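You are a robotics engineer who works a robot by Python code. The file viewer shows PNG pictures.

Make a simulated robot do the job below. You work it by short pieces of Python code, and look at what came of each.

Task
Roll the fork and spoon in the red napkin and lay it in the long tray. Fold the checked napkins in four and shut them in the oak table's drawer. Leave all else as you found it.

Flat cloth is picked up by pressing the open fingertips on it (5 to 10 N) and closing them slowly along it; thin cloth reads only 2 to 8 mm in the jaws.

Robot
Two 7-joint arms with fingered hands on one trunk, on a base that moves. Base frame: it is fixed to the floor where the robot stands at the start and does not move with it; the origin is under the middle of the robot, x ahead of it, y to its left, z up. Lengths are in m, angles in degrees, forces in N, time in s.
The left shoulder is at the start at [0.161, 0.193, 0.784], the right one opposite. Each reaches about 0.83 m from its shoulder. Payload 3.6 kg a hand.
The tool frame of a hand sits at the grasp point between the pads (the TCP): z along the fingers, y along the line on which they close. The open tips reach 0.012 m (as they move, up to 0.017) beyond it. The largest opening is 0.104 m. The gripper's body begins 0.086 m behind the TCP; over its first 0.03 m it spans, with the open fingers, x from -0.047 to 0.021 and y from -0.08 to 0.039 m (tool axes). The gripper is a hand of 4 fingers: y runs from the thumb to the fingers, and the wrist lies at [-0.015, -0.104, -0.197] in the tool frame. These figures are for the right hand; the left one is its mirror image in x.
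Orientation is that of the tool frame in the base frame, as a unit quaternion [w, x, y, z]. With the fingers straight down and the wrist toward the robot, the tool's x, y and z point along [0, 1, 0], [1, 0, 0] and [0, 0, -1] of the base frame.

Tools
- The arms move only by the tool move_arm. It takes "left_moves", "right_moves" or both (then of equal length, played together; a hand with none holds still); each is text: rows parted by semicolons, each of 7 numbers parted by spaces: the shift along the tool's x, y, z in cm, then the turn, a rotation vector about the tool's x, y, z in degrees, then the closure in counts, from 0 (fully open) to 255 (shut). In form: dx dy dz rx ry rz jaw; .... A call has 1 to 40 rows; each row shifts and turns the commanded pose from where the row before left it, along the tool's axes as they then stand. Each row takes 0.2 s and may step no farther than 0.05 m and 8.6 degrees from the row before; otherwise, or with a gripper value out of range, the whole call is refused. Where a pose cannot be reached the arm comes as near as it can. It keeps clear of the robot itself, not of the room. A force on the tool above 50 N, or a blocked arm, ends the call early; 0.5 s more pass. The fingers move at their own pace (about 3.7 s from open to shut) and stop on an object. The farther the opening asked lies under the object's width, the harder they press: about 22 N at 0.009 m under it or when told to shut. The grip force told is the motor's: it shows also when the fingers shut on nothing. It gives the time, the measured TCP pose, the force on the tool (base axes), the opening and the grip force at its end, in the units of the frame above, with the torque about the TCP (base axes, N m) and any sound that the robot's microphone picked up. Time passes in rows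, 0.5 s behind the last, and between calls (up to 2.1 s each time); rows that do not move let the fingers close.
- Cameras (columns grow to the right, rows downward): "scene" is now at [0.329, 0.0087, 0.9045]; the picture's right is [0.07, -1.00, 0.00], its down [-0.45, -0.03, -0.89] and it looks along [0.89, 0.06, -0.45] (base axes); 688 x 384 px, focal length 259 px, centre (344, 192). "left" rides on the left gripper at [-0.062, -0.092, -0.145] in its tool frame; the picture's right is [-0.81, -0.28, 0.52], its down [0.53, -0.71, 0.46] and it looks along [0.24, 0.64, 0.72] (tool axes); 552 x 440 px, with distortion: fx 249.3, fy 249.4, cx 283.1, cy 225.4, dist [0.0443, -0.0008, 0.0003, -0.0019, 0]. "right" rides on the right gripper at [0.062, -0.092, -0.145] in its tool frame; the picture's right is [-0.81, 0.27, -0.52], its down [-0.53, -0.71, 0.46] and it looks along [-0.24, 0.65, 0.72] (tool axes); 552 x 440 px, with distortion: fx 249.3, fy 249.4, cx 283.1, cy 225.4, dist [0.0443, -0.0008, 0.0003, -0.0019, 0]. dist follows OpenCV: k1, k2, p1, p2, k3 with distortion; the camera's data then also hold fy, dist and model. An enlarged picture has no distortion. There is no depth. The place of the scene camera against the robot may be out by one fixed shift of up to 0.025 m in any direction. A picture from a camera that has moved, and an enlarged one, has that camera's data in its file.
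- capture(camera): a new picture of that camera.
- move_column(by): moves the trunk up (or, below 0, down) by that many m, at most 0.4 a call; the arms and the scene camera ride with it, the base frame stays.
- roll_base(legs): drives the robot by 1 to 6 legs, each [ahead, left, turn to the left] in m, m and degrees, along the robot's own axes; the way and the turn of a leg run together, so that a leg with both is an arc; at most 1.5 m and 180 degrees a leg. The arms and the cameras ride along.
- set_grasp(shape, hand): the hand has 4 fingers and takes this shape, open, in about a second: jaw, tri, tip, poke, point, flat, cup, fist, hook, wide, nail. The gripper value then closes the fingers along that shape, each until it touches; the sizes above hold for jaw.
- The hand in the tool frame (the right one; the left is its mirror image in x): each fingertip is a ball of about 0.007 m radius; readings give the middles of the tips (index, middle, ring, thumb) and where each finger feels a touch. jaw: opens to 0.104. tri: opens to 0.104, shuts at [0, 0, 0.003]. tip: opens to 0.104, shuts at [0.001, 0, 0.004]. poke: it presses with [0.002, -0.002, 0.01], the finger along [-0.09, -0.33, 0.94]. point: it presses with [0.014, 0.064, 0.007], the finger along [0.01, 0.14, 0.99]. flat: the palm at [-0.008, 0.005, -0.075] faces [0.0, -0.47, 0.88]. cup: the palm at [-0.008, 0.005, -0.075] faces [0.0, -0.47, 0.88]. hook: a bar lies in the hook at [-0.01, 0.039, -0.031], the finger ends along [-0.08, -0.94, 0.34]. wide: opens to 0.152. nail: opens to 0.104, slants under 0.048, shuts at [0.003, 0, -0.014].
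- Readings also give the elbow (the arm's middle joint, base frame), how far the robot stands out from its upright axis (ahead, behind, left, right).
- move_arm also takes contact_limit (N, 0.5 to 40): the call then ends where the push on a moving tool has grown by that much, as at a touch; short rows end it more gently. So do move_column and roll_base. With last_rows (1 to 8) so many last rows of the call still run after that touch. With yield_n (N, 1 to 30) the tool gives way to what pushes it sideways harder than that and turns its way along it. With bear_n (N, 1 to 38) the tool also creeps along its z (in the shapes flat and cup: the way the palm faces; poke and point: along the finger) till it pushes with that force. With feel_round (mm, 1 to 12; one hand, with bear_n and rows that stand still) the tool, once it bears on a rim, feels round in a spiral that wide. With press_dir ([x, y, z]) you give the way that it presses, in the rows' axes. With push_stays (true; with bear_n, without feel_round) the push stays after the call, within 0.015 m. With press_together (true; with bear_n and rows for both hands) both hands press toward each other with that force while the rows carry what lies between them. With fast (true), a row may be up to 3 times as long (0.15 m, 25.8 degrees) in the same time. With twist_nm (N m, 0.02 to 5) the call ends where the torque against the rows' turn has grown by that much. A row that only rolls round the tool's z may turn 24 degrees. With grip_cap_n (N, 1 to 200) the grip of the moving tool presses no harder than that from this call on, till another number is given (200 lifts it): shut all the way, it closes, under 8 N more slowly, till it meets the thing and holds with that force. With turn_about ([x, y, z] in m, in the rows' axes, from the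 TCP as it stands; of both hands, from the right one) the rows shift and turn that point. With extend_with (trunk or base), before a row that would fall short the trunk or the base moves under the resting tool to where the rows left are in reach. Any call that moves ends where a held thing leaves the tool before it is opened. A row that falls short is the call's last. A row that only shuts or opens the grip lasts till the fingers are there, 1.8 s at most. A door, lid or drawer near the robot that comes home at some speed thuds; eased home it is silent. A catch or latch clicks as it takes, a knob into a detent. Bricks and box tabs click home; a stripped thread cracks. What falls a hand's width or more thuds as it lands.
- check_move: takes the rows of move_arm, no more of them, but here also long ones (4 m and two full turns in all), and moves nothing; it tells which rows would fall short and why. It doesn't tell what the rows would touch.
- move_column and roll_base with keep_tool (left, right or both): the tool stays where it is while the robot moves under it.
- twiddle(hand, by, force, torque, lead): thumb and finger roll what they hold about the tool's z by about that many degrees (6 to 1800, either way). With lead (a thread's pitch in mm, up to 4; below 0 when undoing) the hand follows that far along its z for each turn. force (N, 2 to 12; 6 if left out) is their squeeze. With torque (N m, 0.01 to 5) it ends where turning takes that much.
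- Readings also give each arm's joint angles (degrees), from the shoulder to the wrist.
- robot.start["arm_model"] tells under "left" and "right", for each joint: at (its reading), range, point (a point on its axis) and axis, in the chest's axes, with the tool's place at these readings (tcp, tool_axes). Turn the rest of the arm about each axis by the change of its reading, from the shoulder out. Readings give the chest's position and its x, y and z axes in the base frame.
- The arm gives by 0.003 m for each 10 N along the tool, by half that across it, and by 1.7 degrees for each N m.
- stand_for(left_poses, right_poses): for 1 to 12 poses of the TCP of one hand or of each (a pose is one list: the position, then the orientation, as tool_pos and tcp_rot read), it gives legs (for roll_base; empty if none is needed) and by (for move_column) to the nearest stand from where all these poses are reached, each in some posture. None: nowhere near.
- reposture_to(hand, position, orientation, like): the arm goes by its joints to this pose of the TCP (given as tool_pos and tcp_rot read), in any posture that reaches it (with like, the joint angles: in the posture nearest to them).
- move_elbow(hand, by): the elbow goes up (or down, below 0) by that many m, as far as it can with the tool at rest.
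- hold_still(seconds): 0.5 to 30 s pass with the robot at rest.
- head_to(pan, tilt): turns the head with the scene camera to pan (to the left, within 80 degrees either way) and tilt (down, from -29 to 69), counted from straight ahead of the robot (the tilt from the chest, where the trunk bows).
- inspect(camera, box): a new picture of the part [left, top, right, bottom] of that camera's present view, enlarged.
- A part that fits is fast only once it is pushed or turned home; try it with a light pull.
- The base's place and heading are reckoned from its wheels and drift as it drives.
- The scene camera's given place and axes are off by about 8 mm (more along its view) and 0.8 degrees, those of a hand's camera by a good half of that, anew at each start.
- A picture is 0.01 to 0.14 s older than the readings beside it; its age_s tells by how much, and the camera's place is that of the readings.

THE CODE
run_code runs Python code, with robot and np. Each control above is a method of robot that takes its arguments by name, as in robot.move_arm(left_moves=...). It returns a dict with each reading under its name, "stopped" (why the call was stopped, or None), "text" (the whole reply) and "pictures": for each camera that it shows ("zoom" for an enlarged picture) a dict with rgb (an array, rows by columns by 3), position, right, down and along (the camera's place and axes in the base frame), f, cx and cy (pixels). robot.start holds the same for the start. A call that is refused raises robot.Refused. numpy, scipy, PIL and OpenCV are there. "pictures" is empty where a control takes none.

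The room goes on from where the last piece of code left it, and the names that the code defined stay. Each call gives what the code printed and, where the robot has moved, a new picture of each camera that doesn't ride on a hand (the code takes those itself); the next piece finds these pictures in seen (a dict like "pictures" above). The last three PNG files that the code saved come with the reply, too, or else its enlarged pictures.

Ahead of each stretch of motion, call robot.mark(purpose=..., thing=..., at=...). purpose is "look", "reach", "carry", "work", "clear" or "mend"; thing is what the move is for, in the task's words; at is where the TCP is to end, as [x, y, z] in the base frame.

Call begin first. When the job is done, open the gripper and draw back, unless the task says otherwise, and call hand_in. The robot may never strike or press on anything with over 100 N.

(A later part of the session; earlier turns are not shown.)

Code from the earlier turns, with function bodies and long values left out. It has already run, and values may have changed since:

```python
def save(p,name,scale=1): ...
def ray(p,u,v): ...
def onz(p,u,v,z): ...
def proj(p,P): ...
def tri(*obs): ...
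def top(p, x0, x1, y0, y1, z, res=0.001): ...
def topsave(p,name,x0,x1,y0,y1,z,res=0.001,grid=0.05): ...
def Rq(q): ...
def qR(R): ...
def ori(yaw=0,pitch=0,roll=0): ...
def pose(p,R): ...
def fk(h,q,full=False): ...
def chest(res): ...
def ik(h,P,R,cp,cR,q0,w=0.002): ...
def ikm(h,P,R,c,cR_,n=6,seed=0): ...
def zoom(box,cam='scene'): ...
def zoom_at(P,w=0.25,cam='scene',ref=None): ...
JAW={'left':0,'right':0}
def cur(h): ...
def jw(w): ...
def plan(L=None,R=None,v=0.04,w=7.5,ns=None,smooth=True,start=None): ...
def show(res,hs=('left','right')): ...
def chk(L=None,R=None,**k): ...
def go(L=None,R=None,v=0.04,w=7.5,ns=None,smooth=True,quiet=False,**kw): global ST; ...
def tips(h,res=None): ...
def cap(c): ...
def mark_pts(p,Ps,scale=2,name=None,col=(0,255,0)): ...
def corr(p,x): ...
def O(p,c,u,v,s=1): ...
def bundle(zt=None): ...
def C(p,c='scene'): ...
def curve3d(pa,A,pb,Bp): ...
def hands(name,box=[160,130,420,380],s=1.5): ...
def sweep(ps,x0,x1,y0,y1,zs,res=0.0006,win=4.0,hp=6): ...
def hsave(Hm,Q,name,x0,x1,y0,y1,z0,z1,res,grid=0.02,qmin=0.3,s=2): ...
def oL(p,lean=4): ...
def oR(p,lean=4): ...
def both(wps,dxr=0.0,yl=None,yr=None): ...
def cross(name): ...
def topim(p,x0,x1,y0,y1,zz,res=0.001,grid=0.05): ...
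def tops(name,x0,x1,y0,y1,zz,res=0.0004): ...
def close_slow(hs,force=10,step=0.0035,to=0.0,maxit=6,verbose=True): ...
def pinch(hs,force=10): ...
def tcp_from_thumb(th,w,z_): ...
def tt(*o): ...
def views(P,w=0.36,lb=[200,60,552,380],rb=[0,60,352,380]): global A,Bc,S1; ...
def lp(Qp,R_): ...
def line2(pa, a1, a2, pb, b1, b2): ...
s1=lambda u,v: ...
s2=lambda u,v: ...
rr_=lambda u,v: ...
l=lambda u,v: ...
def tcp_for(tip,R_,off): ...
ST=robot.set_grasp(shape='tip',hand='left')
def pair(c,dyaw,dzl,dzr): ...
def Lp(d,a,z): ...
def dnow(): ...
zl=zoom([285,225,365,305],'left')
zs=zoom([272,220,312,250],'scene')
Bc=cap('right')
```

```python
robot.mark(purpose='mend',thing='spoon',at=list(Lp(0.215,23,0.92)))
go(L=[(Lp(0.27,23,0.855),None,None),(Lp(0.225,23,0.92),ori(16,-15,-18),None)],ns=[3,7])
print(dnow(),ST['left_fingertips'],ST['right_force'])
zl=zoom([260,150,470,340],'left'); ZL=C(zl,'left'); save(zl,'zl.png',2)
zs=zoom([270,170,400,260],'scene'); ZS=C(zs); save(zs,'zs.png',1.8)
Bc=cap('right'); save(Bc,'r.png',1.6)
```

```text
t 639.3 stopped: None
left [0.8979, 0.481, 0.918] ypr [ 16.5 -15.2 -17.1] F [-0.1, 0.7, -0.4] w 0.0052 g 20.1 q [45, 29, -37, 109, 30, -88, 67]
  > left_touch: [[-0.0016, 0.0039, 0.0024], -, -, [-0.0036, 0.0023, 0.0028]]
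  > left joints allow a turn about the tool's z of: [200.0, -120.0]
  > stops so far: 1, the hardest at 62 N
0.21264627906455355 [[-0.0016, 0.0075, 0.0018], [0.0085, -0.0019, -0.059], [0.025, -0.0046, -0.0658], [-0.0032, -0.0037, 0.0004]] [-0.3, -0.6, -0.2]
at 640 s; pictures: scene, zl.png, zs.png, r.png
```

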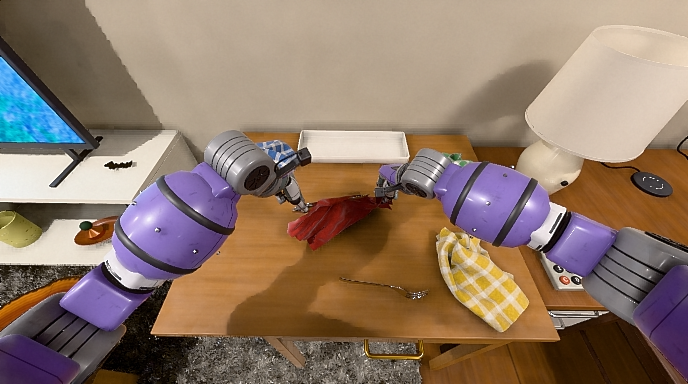

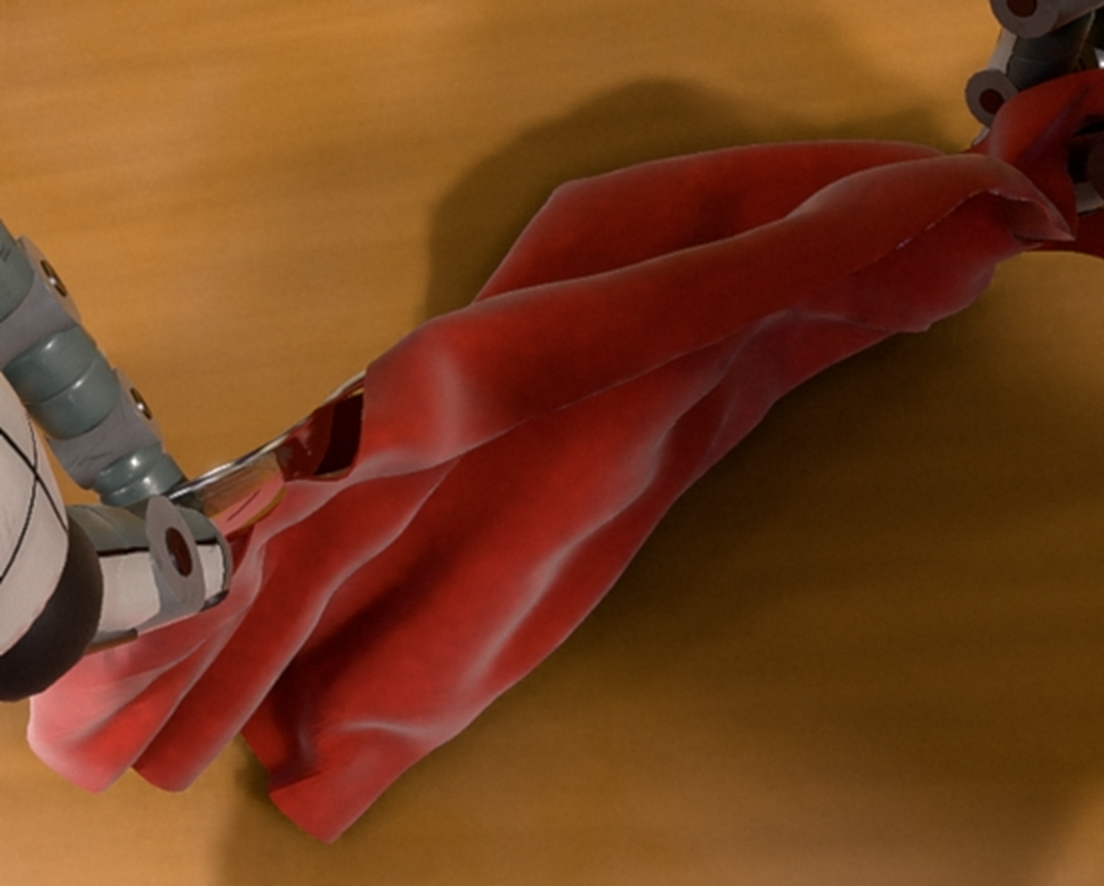

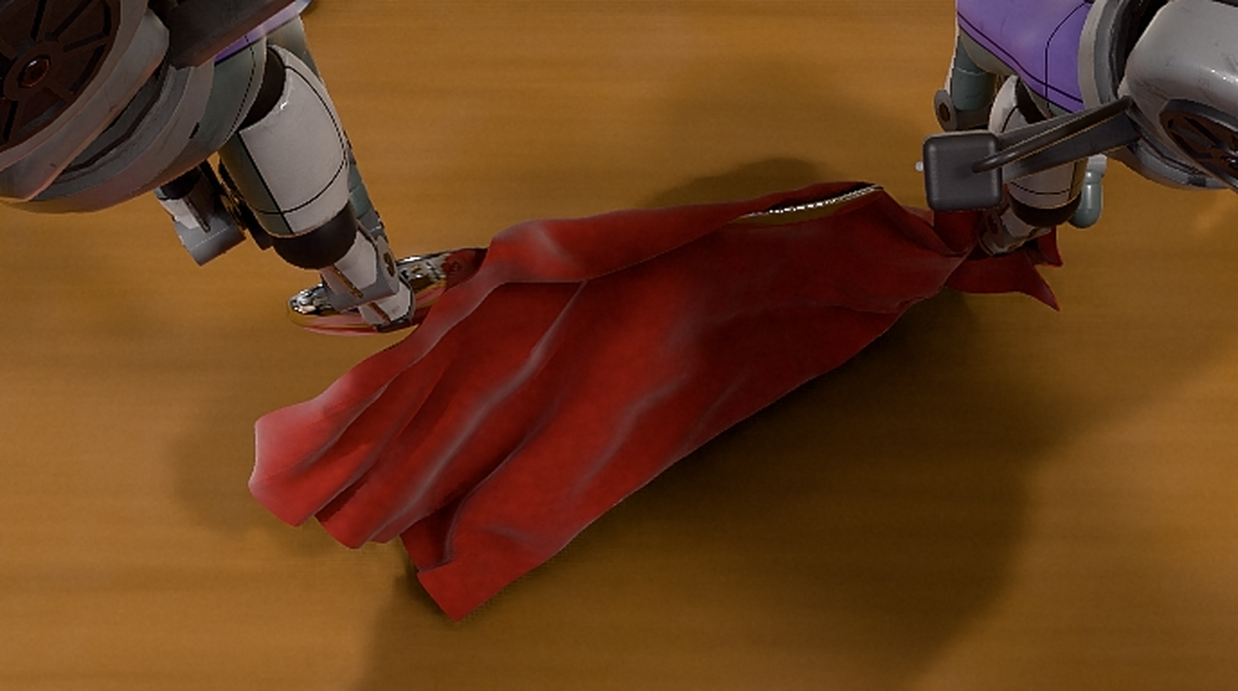

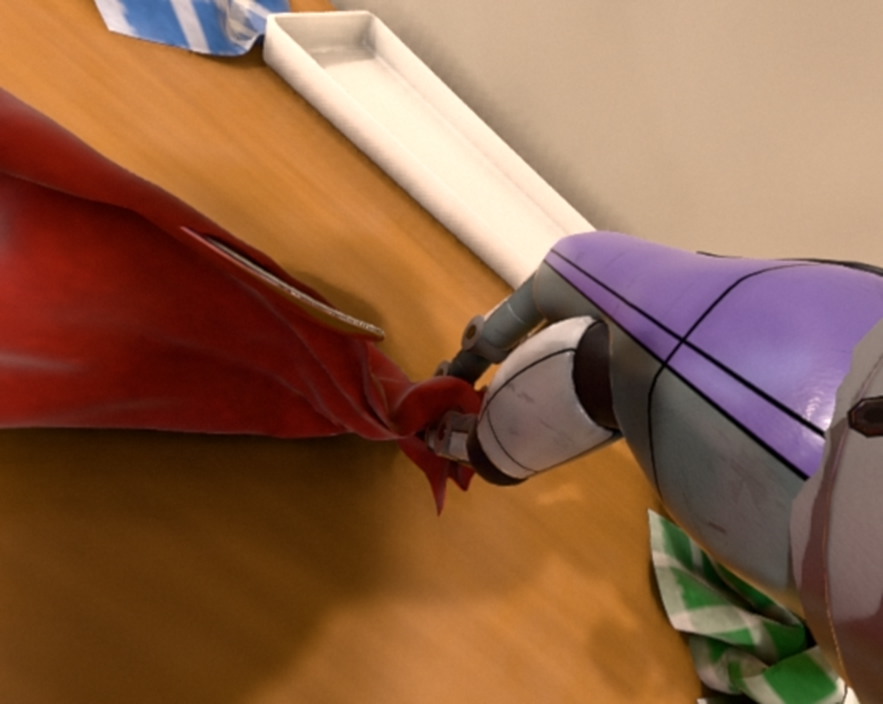

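```python
RB=C(Bc,'right')
print('P',tt((ZL,283/2,484/2),(ZS,450/1.8,287/1.8)))
print('cross',tt((ZL,365/2,372/2),(ZS,490/1.8,245/1.8)))
print('c1',tt((ZL,30/2,705/2),(ZS,257/1.8,422/1.8)),tt((ZL,30/2,745/2),(ZS,250/1.8,485/1.8)))
print('lobe1',tt((ZL,98/2,792/2),(ZS,297/1.8,526/1.8)))
print('lobe2',tt((ZL,178/2,791/2),(ZS,358/1.8,548/1.8)))
print('lobe3',tt((ZL,332/2,842/2),(ZS,457/1.8,621/1.8)),tt((ZL,272/2,795/2),(ZS,418/1.8,574/1.8)))
print('handle end',tt((RB,383/1.6,335/1.6),(ZS,880/1.8,187/1.8)))
print('tip',[onz(ZS,288/1.8,308/1.8,z).round(4) for z in (0.905,0.915,0.925)],tips('left').round(4))
zs=zoom([290,195,330,222],'scene'); save(zs,'zs.png',1.8)
zl=zoom([280,220,360,290],'left'); save(zl,'zl.png',1.8)
```

```text
P ([0.9081, 0.4606, 0.908], [0.0004, 0.0004])
cross ([0.9243, 0.4476, 0.9087], [0.0032, 0.0032])
c1 ([0.8813, 0.5154, 0.8765], [0.0029, 0.0029]) ([0.8771, 0.5226, 0.8485], [0.0018, 0.0018])
lobe1 ([0.8673, 0.5092, 0.8416], [0.0008, 0.0008])
lobe2 ([0.8671, 0.4935, 0.8289], [0.0003, 0.0003])
lobe3 ([0.8553, 0.4639, 0.804], [0.0003, 0.0003]) ([0.8656, 0.4756, 0.8153], [0.0005, 0.0005])
handle end ([0.9708, 0.331, 0.8785], [0.001, 0.001])
tip [array([0.9026, 0.5076, 0.905 ]), array([0.8955, 0.5051, 0.915 ]), array([0.8883, 0.5026, 0.925 ])] [[0.9051 0.481  0.9148]
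 [0.9025 0.5089 0.9705]
 [0.8953 0.5254 0.9728]
 [0.8955 0.477  0.9195]]
at 640 s; pictures: zs.png, zl.png
```

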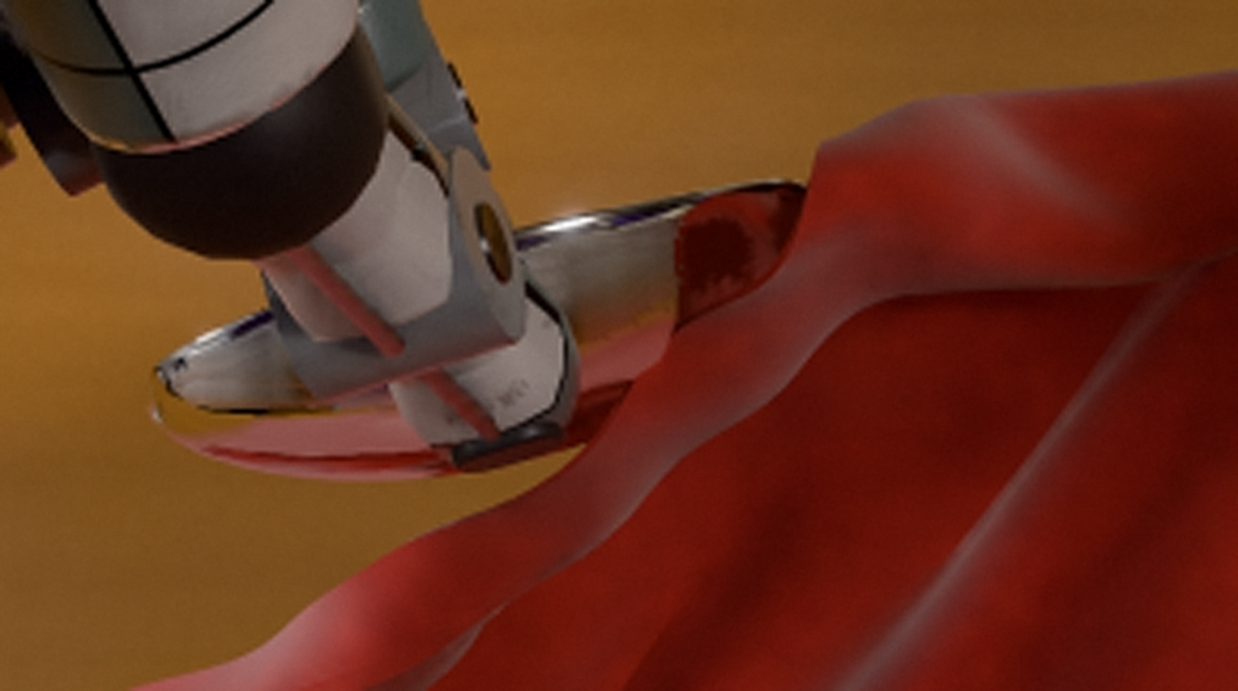

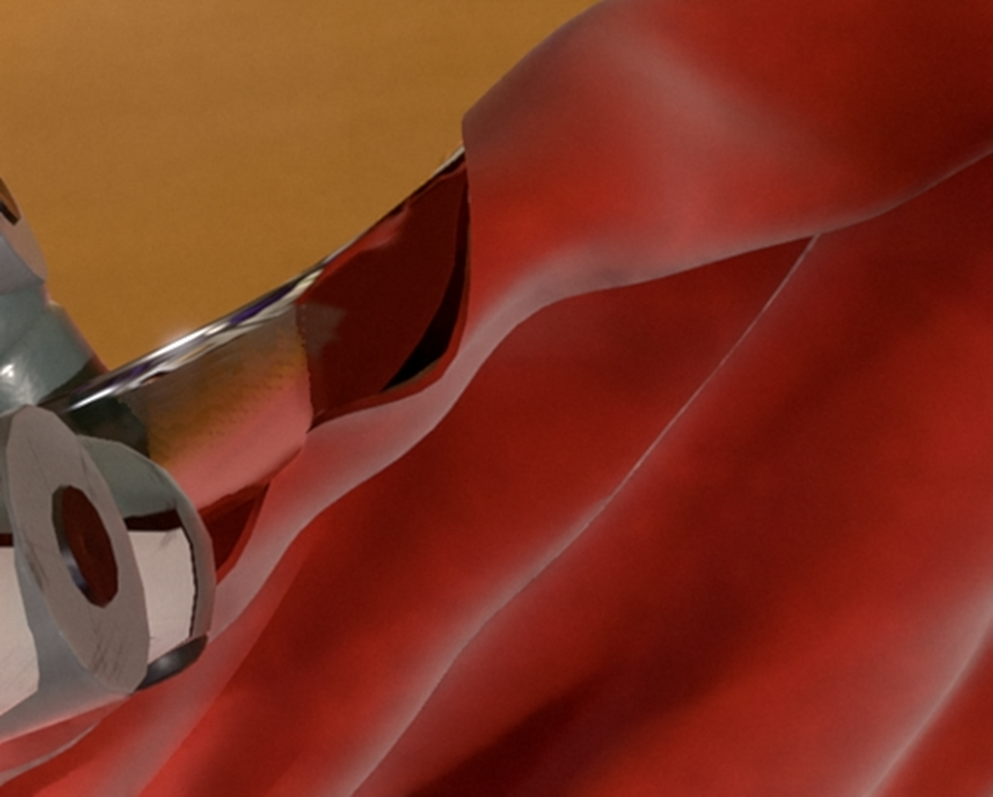

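```python
def row1(h,P,R_,j=None,start=None):
    p,r=cur(h) if start is None else start
    d=r.inv().apply(np.array(P)-p)*100; rv=np.degrees((r.inv()*R_).as_rotvec())
    return '%.2f %.2f %.2f %.2f %.2f %.2f %d'%(*d,*rv,JAW[h] if j is None else j)
def chk2(Ls,Rs):
    m={}
    for h,S in (('left',Ls),('right',Rs)):
        if S is None: continue
        st=cur(h); rows=[]
        for P,R_ in S:
            rows.append(row1(h,P,R_,start=st)); st=(np.array(P,float),R_)
        m[h+'_moves']='; '.join(rows)
    return robot.check_move(**m)['text'].split('fingertips')[0]
for (lx,ly,lyaw,lp,ll),(rx,ry,ryaw,rl) in [((0.87,0.52,0,-45,-17),(0.785,0.50,30,0)),((0.87,0.52,20,-45,-17),(0.79,0.48,40,0)),((0.88,0.52,35,-45,-17),(0.81,0.47,35,0)),((0.88,0.52,50,-45,-20),(0.825,0.455,50,0)),((0.88,0.52,50,-45,-20),(0.825,0.455,0,5)),((0.88,0.52,65,-45,-20),(0.845,0.445,0,5))]:
    print((lx,ly,lyaw,lp,ll),(rx,ry,ryaw,rl),chk2([([lx,ly,0.87],ori(lyaw,lp,ll)),([lx,ly,0.86],ori(lyaw,lp,ll))],[([0.85,0.33,0.87],ori(ryaw,0,rl)),([rx,ry,0.8165],ori(ryaw,0,rl))]))
```

```text
(0.87, 0.52, 0, -45, -17) (0.785, 0.5, 30, 0) every row is in reach
left 
(0.87, 0.52, 20, -45, -17) (0.79, 0.48, 40, 0) every row is in reach
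left 
(0.88, 0.52, 35, -45, -17) (0.81, 0.47, 35, 0) every row is in reach
left 
(0.88, 0.52, 50, -45, -20) (0.825, 0.455, 50, 0) every row is in reach
left 
(0.88, 0.52, 50, -45, -20) (0.825, 0.455, 0, 5) every row is in reach
left 
(0.88, 0.52, 65, -45, -20) (0.845, 0.445, 0, 5) every row is in reach
left
at 640 s; pictures: scene
```

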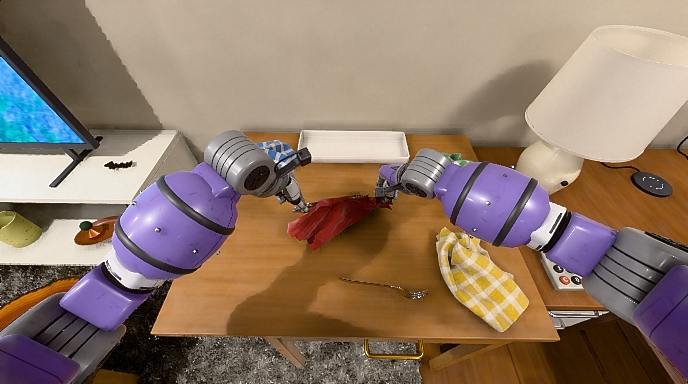

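```python
pL,RL=cur('left')
hend=RL.inv().apply(np.array([0.9708,0.331,0.8785])-pL); Ppin=RL.inv().apply(np.array([0.9081,0.4606,0.908])-pL); print(hend,Ppin)
WL=[([0.900,0.490,0.905],ori(25,-22,-22),None),([0.912,0.520,0.872],ori(40,-35,-26),None),([0.930,0.570,0.850],ori(52,-45,-28),None)]
for p,r,_ in WL: print(np.round(np.array(p)+r.apply(hend),3),np.round(np.array(p)+r.apply(Ppin),3))
robot.mark(purpose='mend',thing='red napkin',at=[0.97,0.30,0.825])
go(R=[([0.975,0.295,0.826],None,None),(None,None,jw(0.035))],ns=[3,5],smooth=False,quiet=True)
WR=[([0.965,0.28,0.875],ori(12,0,3),jw(0.046)),([0.90,0.29,0.885],ori(20,0,3),None),([0.85,0.36,0.885],ori(25,0,3),None)]
chk(L=WL,R=WR,ns=[4,5,6])
```

```text
[-0.1481  0.0368  0.078 ] [-0.0189  0.0065  0.0148]
[0.996 0.351 0.876] [0.913 0.471 0.896]
[1.04  0.409 0.847] [0.929 0.504 0.864]
[1.078 0.488 0.824] [0.95  0.557 0.842]
15 rows; every row is in reach
left fingertips at the last pose, as now bent (base frame): [[0.935, 0.571, 0.843], [0.922, 0.617, 0.885], [0.905, 0.626, 0.886], [0.931, 0.567, 0.852]]
right fingertips at the last pose, as now bent (base frame): [[0.87, 0.376, 0.881], [0.877, 0.361, 0.881], [0.885, 0.345, 0.884], [0.827, 0.35, 0.882]]
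at 643 s; pictures: scene
```

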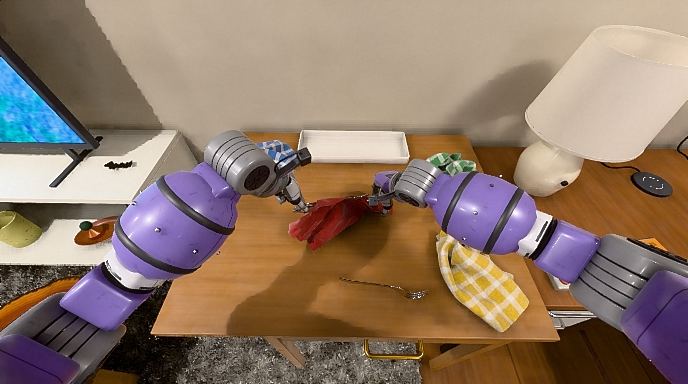

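```python
robot.mark(purpose='mend',thing='red napkin',at=[0.85,0.36,0.885])
go(L=WL,R=WR,ns=[5,6,7])
print(ST['left_fingertips'])
A=cap('left'); Bc=cap('right'); save(A,'l.png',1.7); save(Bc,'r.png',1.7)
zs=zoom([250,160,410,280],'scene'); ZS=C(zs); save(zs,'zs.png',1.8)
```

```text
t 647.4 stopped: None
left [0.9294, 0.5705, 0.8505] ypr [ 52.1 -45.  -28.1] F [0.0, 0.9, -0.1] w 0.0046 g 20.4 q [38, 28, -16, 86, 45, -81, 83]
right [0.8498, 0.3605, 0.8847] ypr [24.7  0.1  2.8] F [-0.3, -0.6, -0.4] w 0.0449 g 0.1 q [58, 37, -71, 115, 25, -67, 51]
  > left_touch: [[-0.0017, 0.0046, 0.0023], -, -, [-0.0033, 0.0017, 0.0019]]
  > left joints allow a turn about the tool's z of: [120.0, -70.0]
  > right joints allow a turn about the tool's z of: [120.0, -210.0]
  > stops so far: 1, the hardest at 62 N
[[-0.0012, 0.0074, 0.0033], [0.0085, -0.0019, -0.059], [0.025, -0.0046, -0.0658], [-0.0036, -0.0021, 0.0012]]
at 647 s; pictures: scene, l.png, r.png, zs.png
```

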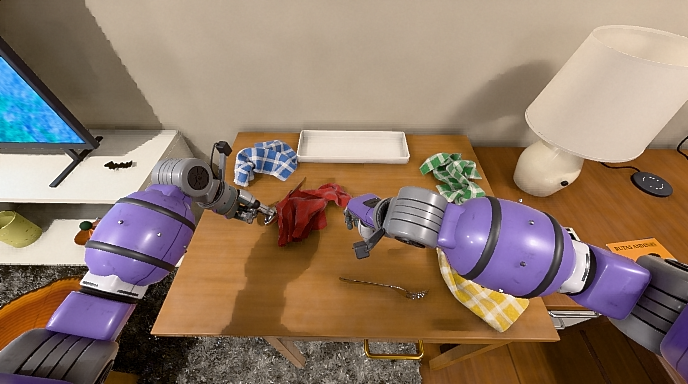

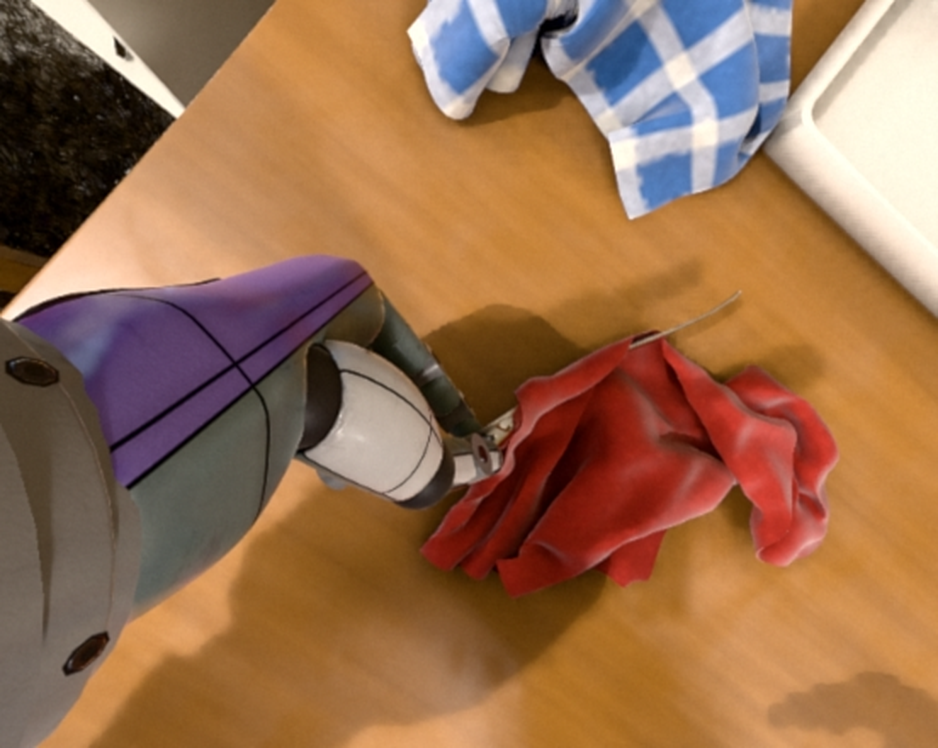

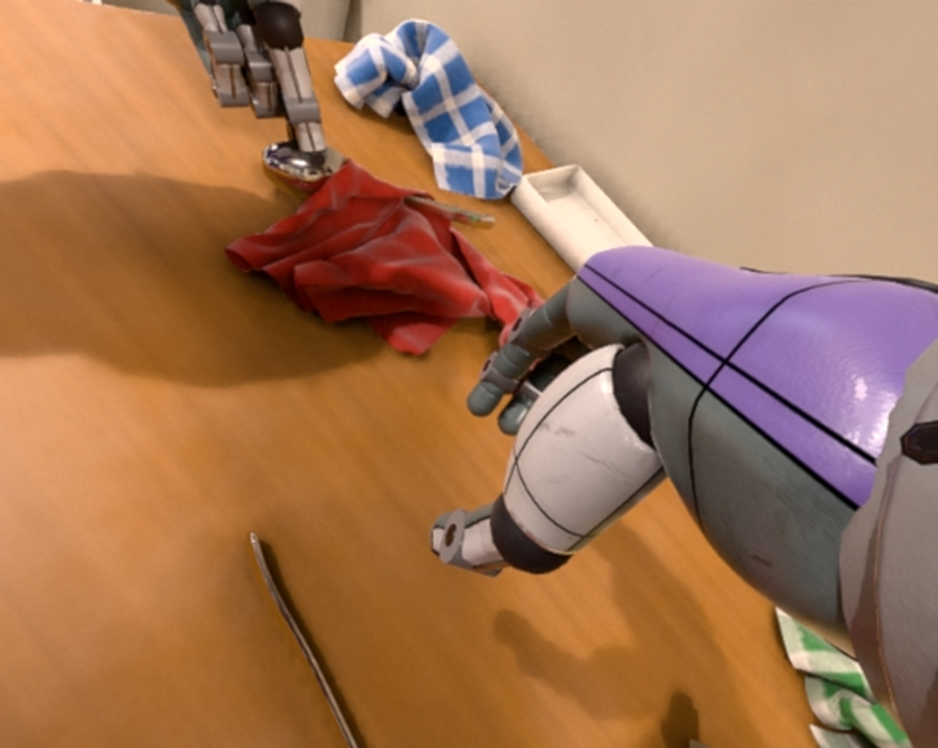

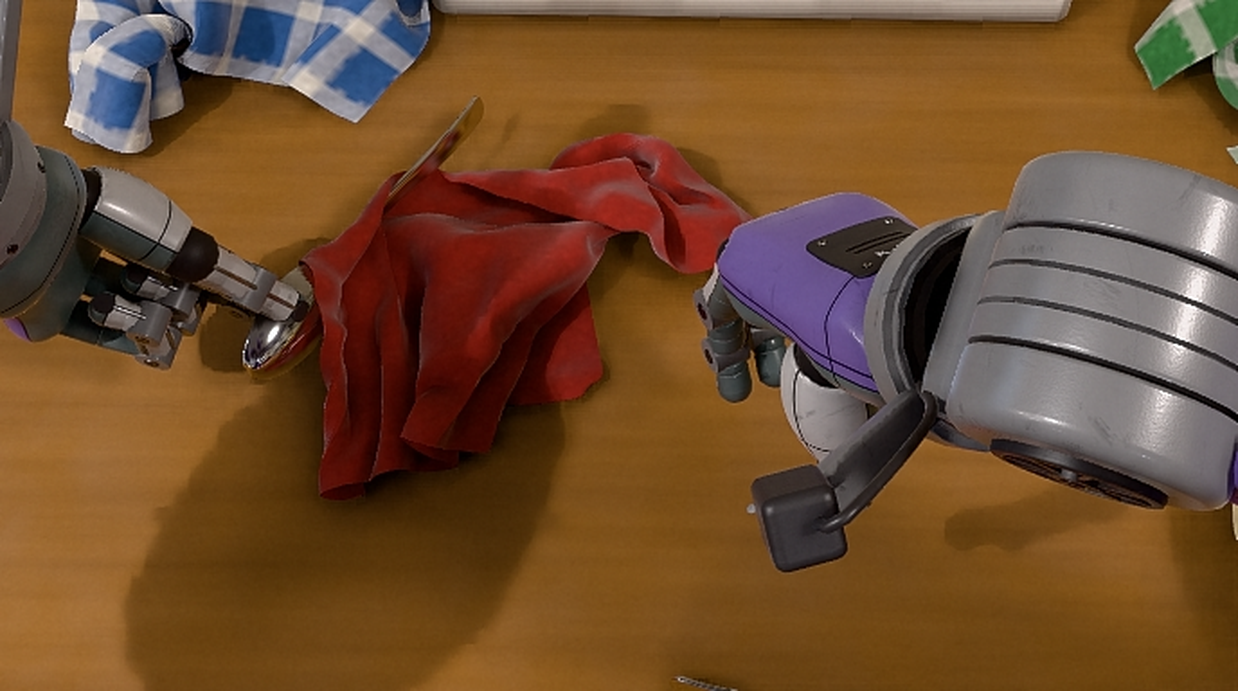

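```python
zr=zoom([140,70,230,140],'right'); ZR=C(zr,'right'); save(zr,'zr.png',1.8)
LA=C(A,'left'); RB=C(Bc,'right')
print('C1',tt((ZS,320/1.8,497/1.8),(LA,421/1.7,550/1.7),(RB,227/1.7,248/1.7)))
print('lobe',tt((ZS,490/1.8,452/1.8),(LA,515/1.7,596/1.7),(RB,330/1.7,322/1.7)))
print('lobe top',tt((ZS,402/1.8,436/1.8),(LA,497/1.7,560/1.7),(RB,295/1.7,285/1.7)))
print('hend',tt((ZS,477/1.8,99/1.8),(LA,740/1.7,293/1.7),(RB,494/1.7,220/1.7)))
topsave(ZS,'t.png',0.82,1.10,0.34,0.62,0.812,0.00035,0.02)
```

```text
C1 ([0.8681, 0.5509, 0.8048], [0.0014, 0.0006, 0.001])
lobe ([0.8839, 0.485, 0.8062], [0.0046, 0.0109, 0.0063])
lobe top ([0.889, 0.5158, 0.8092], [0.0053, 0.0014, 0.0047])
hend ([1.0753, 0.5021, 0.8255], [0.0013, 0.0005, 0.001])
at 647 s; pictures: zr.png, t.png
```

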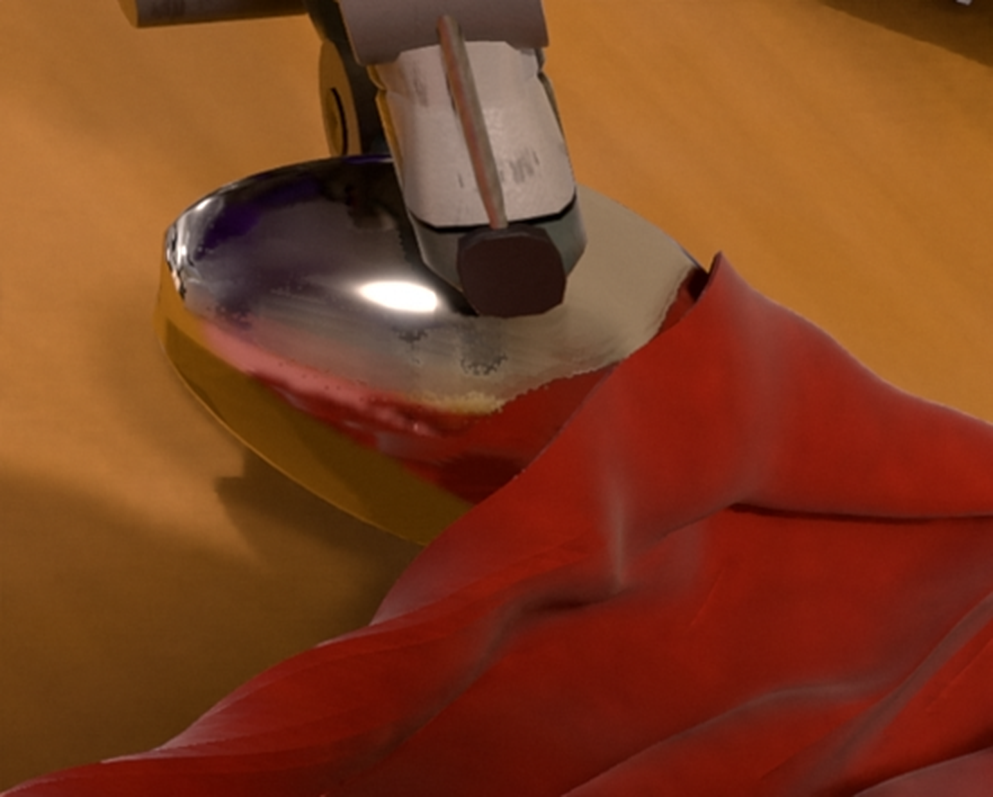

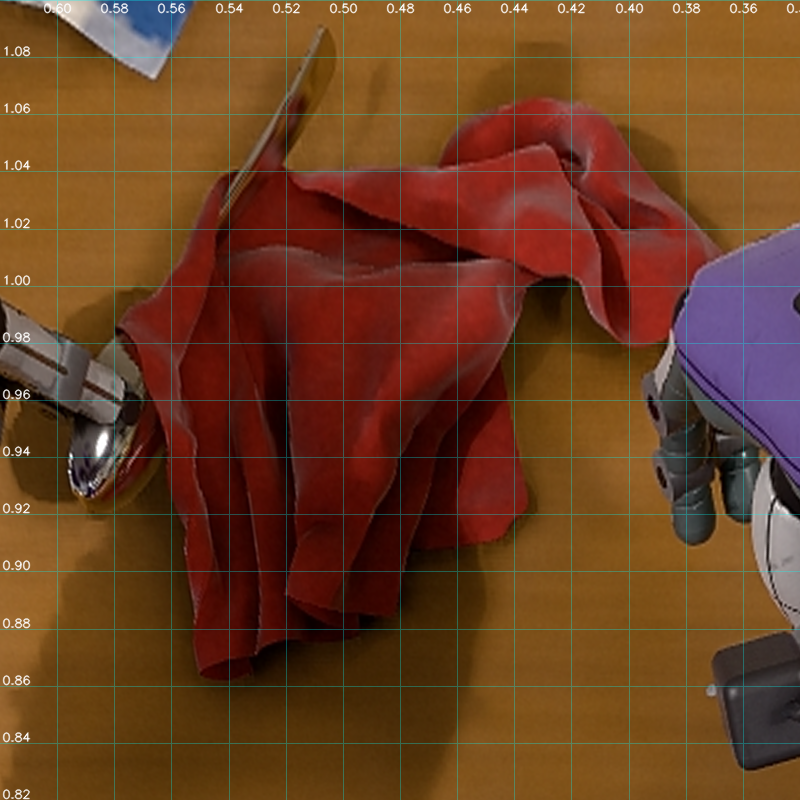

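```python
robot.mark(purpose='mend',thing='red napkin',at=[0.88,0.535,0.815])
WL=[([0.934,0.578,0.850],ori(45,-45,-28),None),([0.938,0.584,0.850],ori(38,-45,-28),None)]
WR=[([0.858,0.47,0.875],ori(22,0,3),jw(0.02)),([0.874,0.528,0.842],ori(20,0,2),jw(0.006))]
chk(L=WL,R=WR,ns=[5,6])
go(L=WL,R=WR,ns=[5,6])
print(tips('right').round(4))
A=cap('left'); LA=C(A,'left'); Bc=cap('right'); RB=C(Bc,'right')
pts=tips('right').copy(); pts[:,2]=0.806
zl=zoom([200,200,420,400],'left'); ZL=C(zl,'left'); mark_pts(ZL,pts,1.8,'zl.png')
zr=zoom([100,130,330,330],'right'); ZR=C(zr,'right'); mark_pts(ZR,pts,1.8,'zr.png')
```

```text
11 rows; every row is in reach
left fingertips at the last pose, as now bent (base frame): [[0.943, 0.584, 0.842], [0.942, 0.631, 0.885], [0.928, 0.643, 0.886], [0.939, 0.58, 0.852]]
right fingertips at the last pose, as now bent (base frame): [[0.9, 0.544, 0.838], [0.906, 0.528, 0.838], [0.912, 0.512, 0.841], [0.845, 0.517, 0.839]]
t 650.1 stopped: None
left [0.9376, 0.5836, 0.8495] ypr [ 37.8 -45.  -27.9] F [0.2, 0.9, -0.5] w 0.0046 g 20.2 q [45, 28, -19, 74, 52, -82, 64]
right [0.8732, 0.5277, 0.8429] ypr [20.4 -0.4  2. ] F [-0.4, -1.0, -0.3] w 0.0069 g 0.0 q [60, 4, -76, 84, 14, -70, 59]
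  > left_touch: [[-0.0021, 0.0038, 0.0018], -, -, [-0.0034, 0.0028, 0.0021]]
  > left joints allow a turn about the tool's z of: [90.0, -60.0]
  > right joints allow a turn about the tool's z of: [60.0, -110.0]
  > stops so far: 1, the hardest at 62 N
[[0.8798 0.537  0.8399]
 [0.8875 0.5212 0.8386]
 [0.8937 0.5054 0.8414]
 [0.8642 0.5243 0.8412]]
at 650 s; pictures: scene, zl.png, zr.png
```

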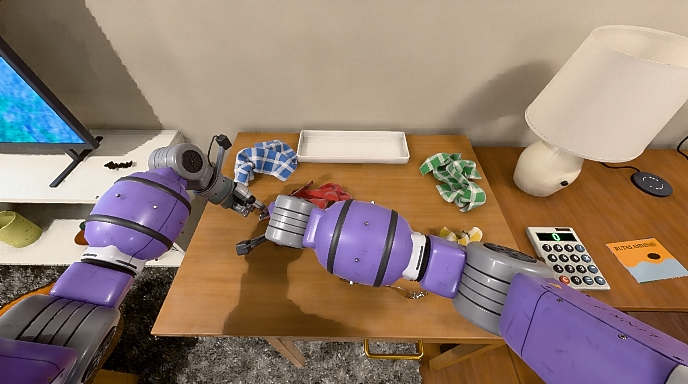

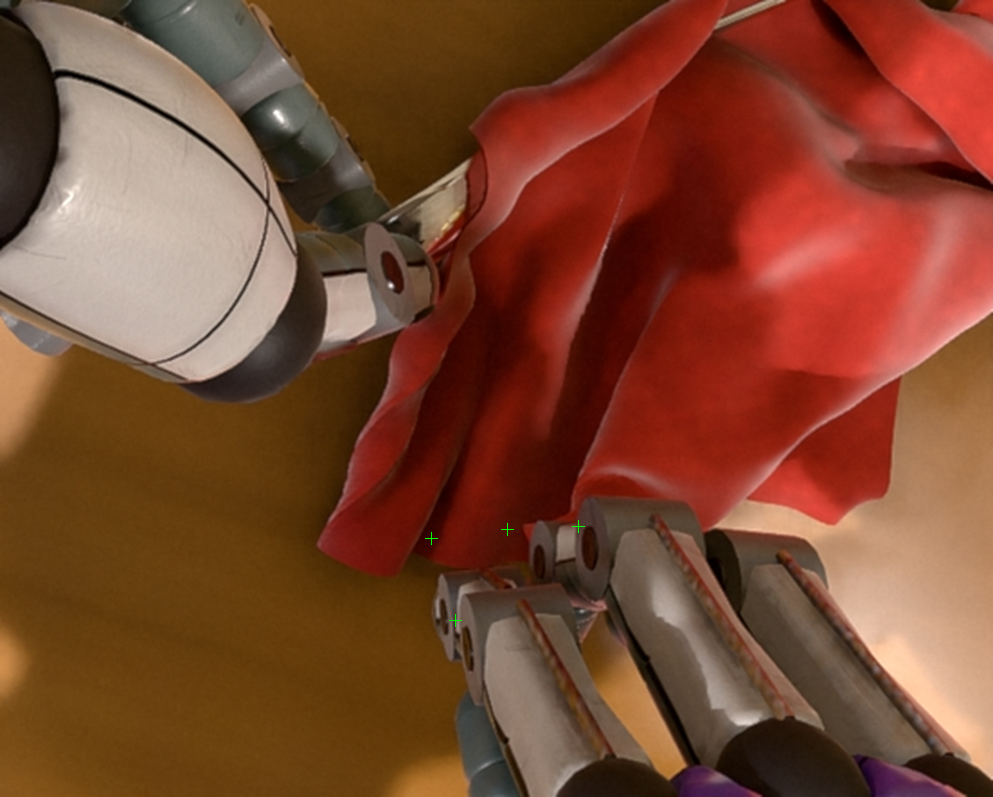

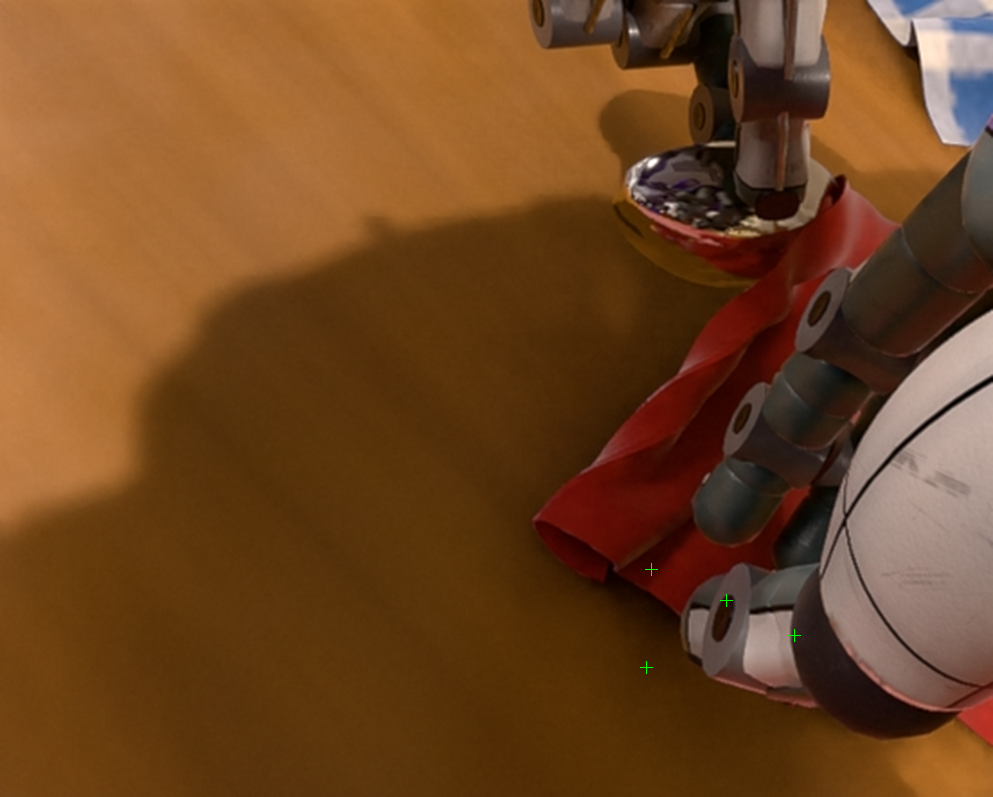

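```python
go(R=[([0.884,0.534,0.828],ori(20,-2,2),None),([0.885,0.534,0.8165],None,None)],ns=[2,3],quiet=True)
go(R=[(None,None)],ns=[6],bear_n=9,push_stays=True)
p,r=cur('left')
robot.mark(purpose='mend',thing='spoon',at=list(p+[0.012,0.012,0.03]))
go(L=[(p+[0.012,0.012,0.03],None,None)],ns=[10],contact_limit=5)
print(ST['left_fingertips'],ST['right_force'])
zl=zoom([230,200,400,350],'left'); ZL=C(zl,'left'); save(zl,'zl.png',1.8)
zr=zoom([160,70,340,260],'right'); ZR=C(zr,'right'); save(zr,'zr.png',1.8)
```

```text
t 653.4 stopped: None
right [0.8859, 0.5346, 0.812] ypr [19.8 -1.3  2.2] F [-0.2, -1.7, 8.8] w 0.0076 g 0.0 q [59, 1, -76, 74, 14, -64, 57]
  > left_mean force: [0.06, 0.89, -0.35]
  > left_touch: [[-0.0026, 0.0031, 0.0014], -, -, [-0.0025, 0.0024, 0.0016]]
  > right_mean force: [0.43, -1.27, 7.08]
  > right_still pressing with: 9
  > right joints allow a turn about the tool's z of: [50.0, -90.0]
  > stops so far: 1, the hardest at 62 N
t 656.7 stopped: None
left [0.9507, 0.5949, 0.8792] ypr [ 37.9 -45.1 -27.8] F [-0.9, 0.3, -1.2] w 0.0045 g 19.4 q [49, 29, -18, 73, 53, -86, 64]
  > left_touch: [[-0.0017, 0.005, 0.0021], -, -, [-0.0021, 0.0012, 0.0019]]
  > right_still pressing with: 9
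  > left joints allow a turn about the tool's z of: [90.0, -60.0]
  > stops so far: 1, the hardest at 62 N
[[-0.0012, 0.0074, 0.0033], [0.0085, -0.0019, -0.059], [0.025, -0.0046, -0.0658], [-0.0031, -0.0024, 0.0009]] [-0.7, 0.4, 9.9]
at 657 s; pictures: scene, zl.png, zr.png
```

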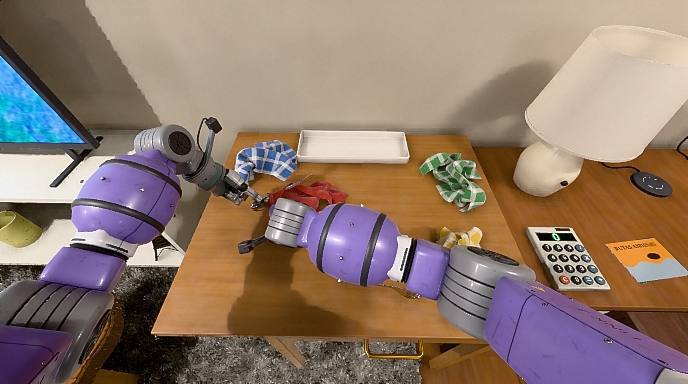

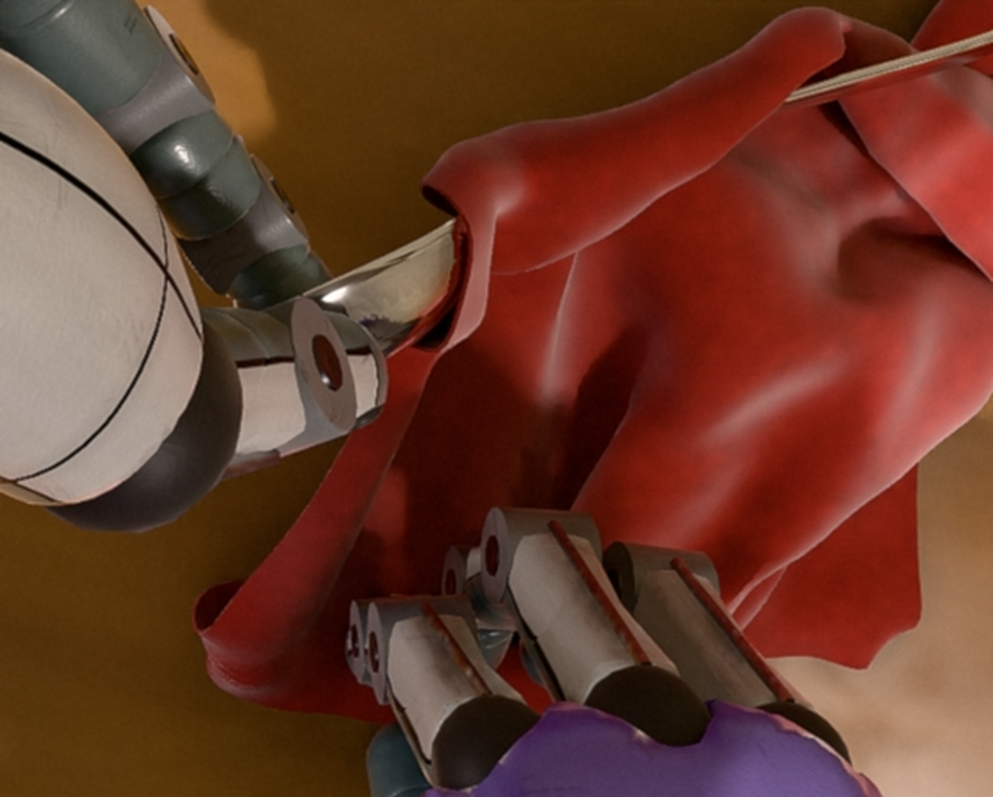

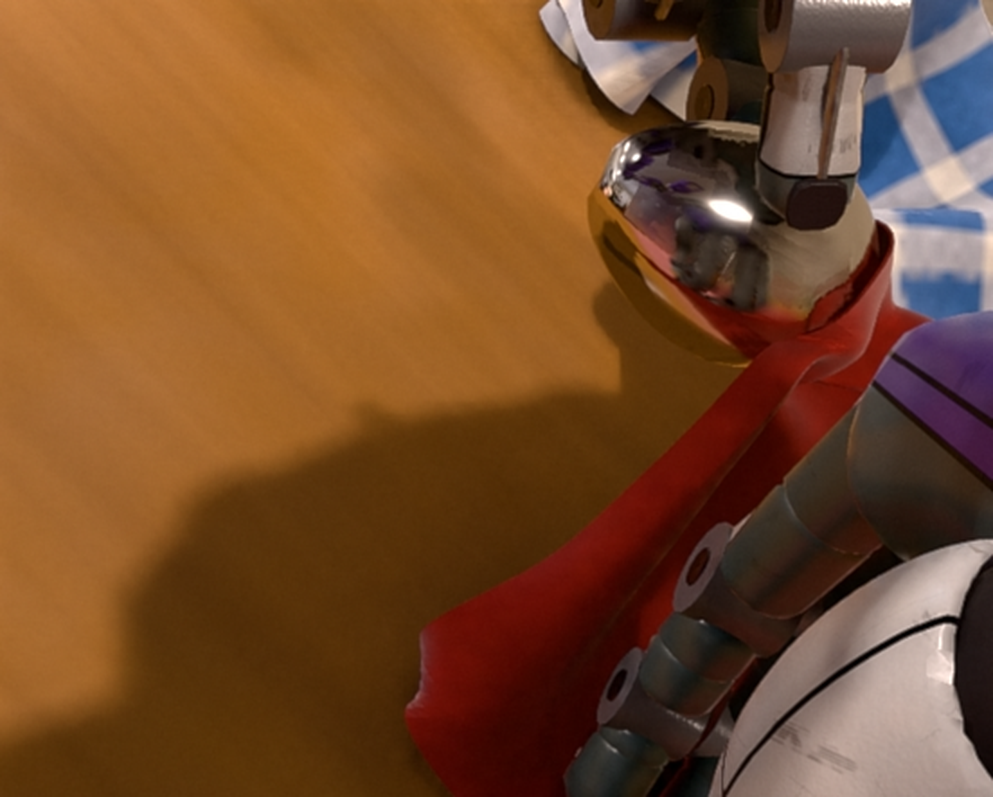

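```python
p,r=cur('left')
go(L=[(p+[0.003,0.004,0.015],None,None)],ns=[8],contact_limit=5)
print(ST['left_fingertips'],ST['right_force'])
zl=zoom([230,200,400,350],'left'); ZL=C(zl,'left'); save(zl,'zl.png',1.8)
zr=zoom([200,60,340,200],'right'); ZR=C(zr,'right'); save(zr,'zr.png',1.8)
```

```text
t 661.4 stopped: None
left [0.9532, 0.5991, 0.8937] ypr [ 37.7 -45.  -28. ] F [-1.0, 0.6, -1.6] w 0.0045 g 19.5 q [50, 30, -18, 74, 53, -88, 64]
  > left_touch: [[-0.0025, 0.0046, 0.0025], -, -, [-0.0015, 0.0018, 0.0025]]
  > right_still pressing with: 9
  > left joints allow a turn about the tool's z of: [90.0, -60.0]
  > stops so far: 1, the hardest at 62 N
[[-0.0012, 0.0074, 0.0033], [0.0085, -0.0019, -0.059], [0.025, -0.0046, -0.0658], [-0.0015, -0.0019, 0.0008]] [1.0, 0.4, 8.0]
at 662 s; pictures: scene, zl.png, zr.png
```

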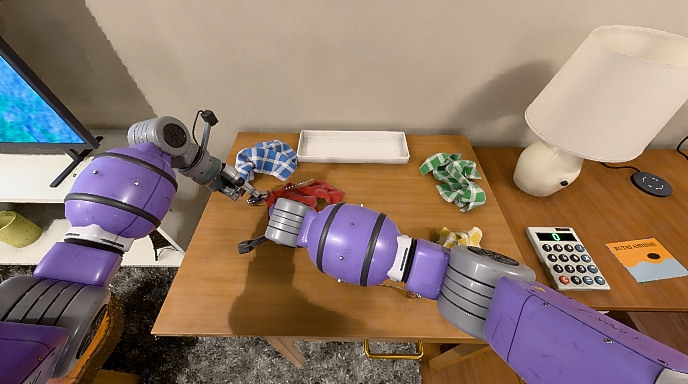

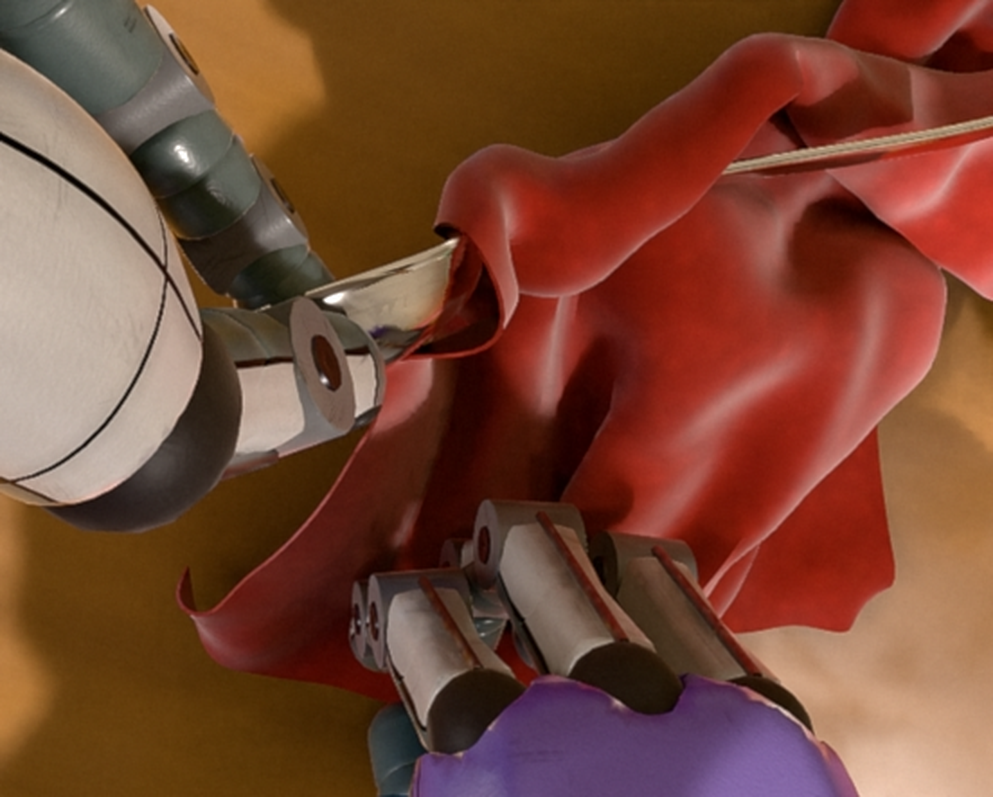

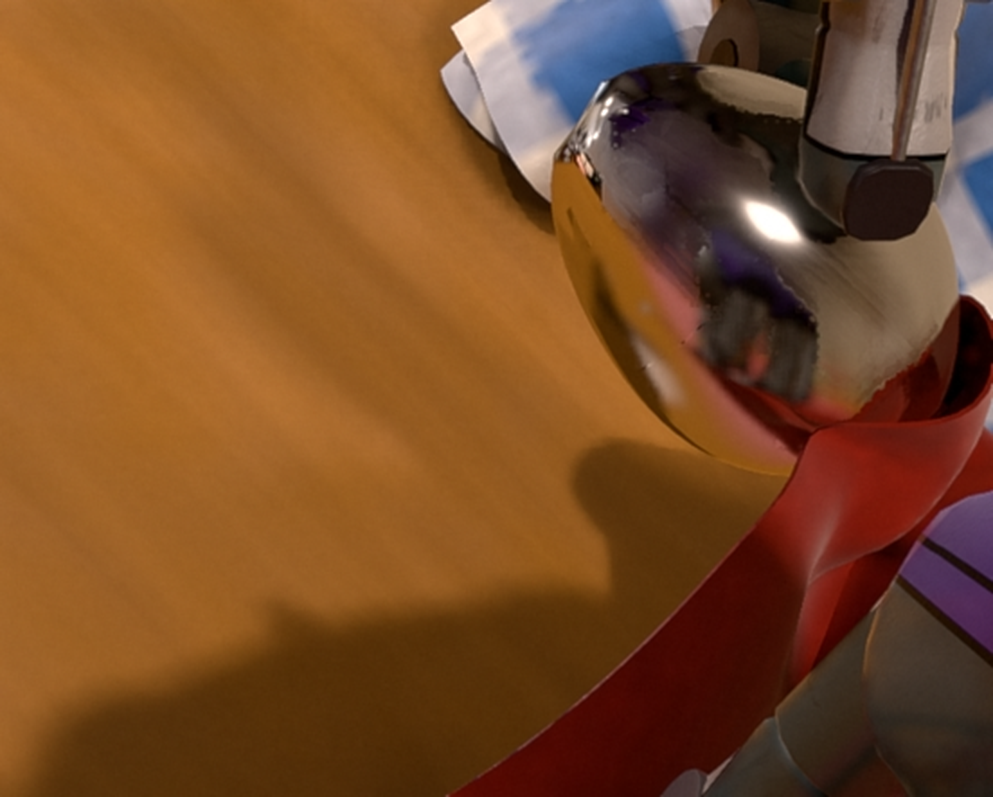

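```python
A=cap('left'); LA=C(A,'left'); save(A,'l.png',1.9)
zs=zoom([230,160,360,235],'scene'); ZS=C(zs); save(zs,'zs.png',1.8)
Bc=cap('right'); RB=C(Bc,'right'); save(Bc,'r.png',1.6)
```

```text
at 662 s; pictures: l.png, zs.png, r.png
```

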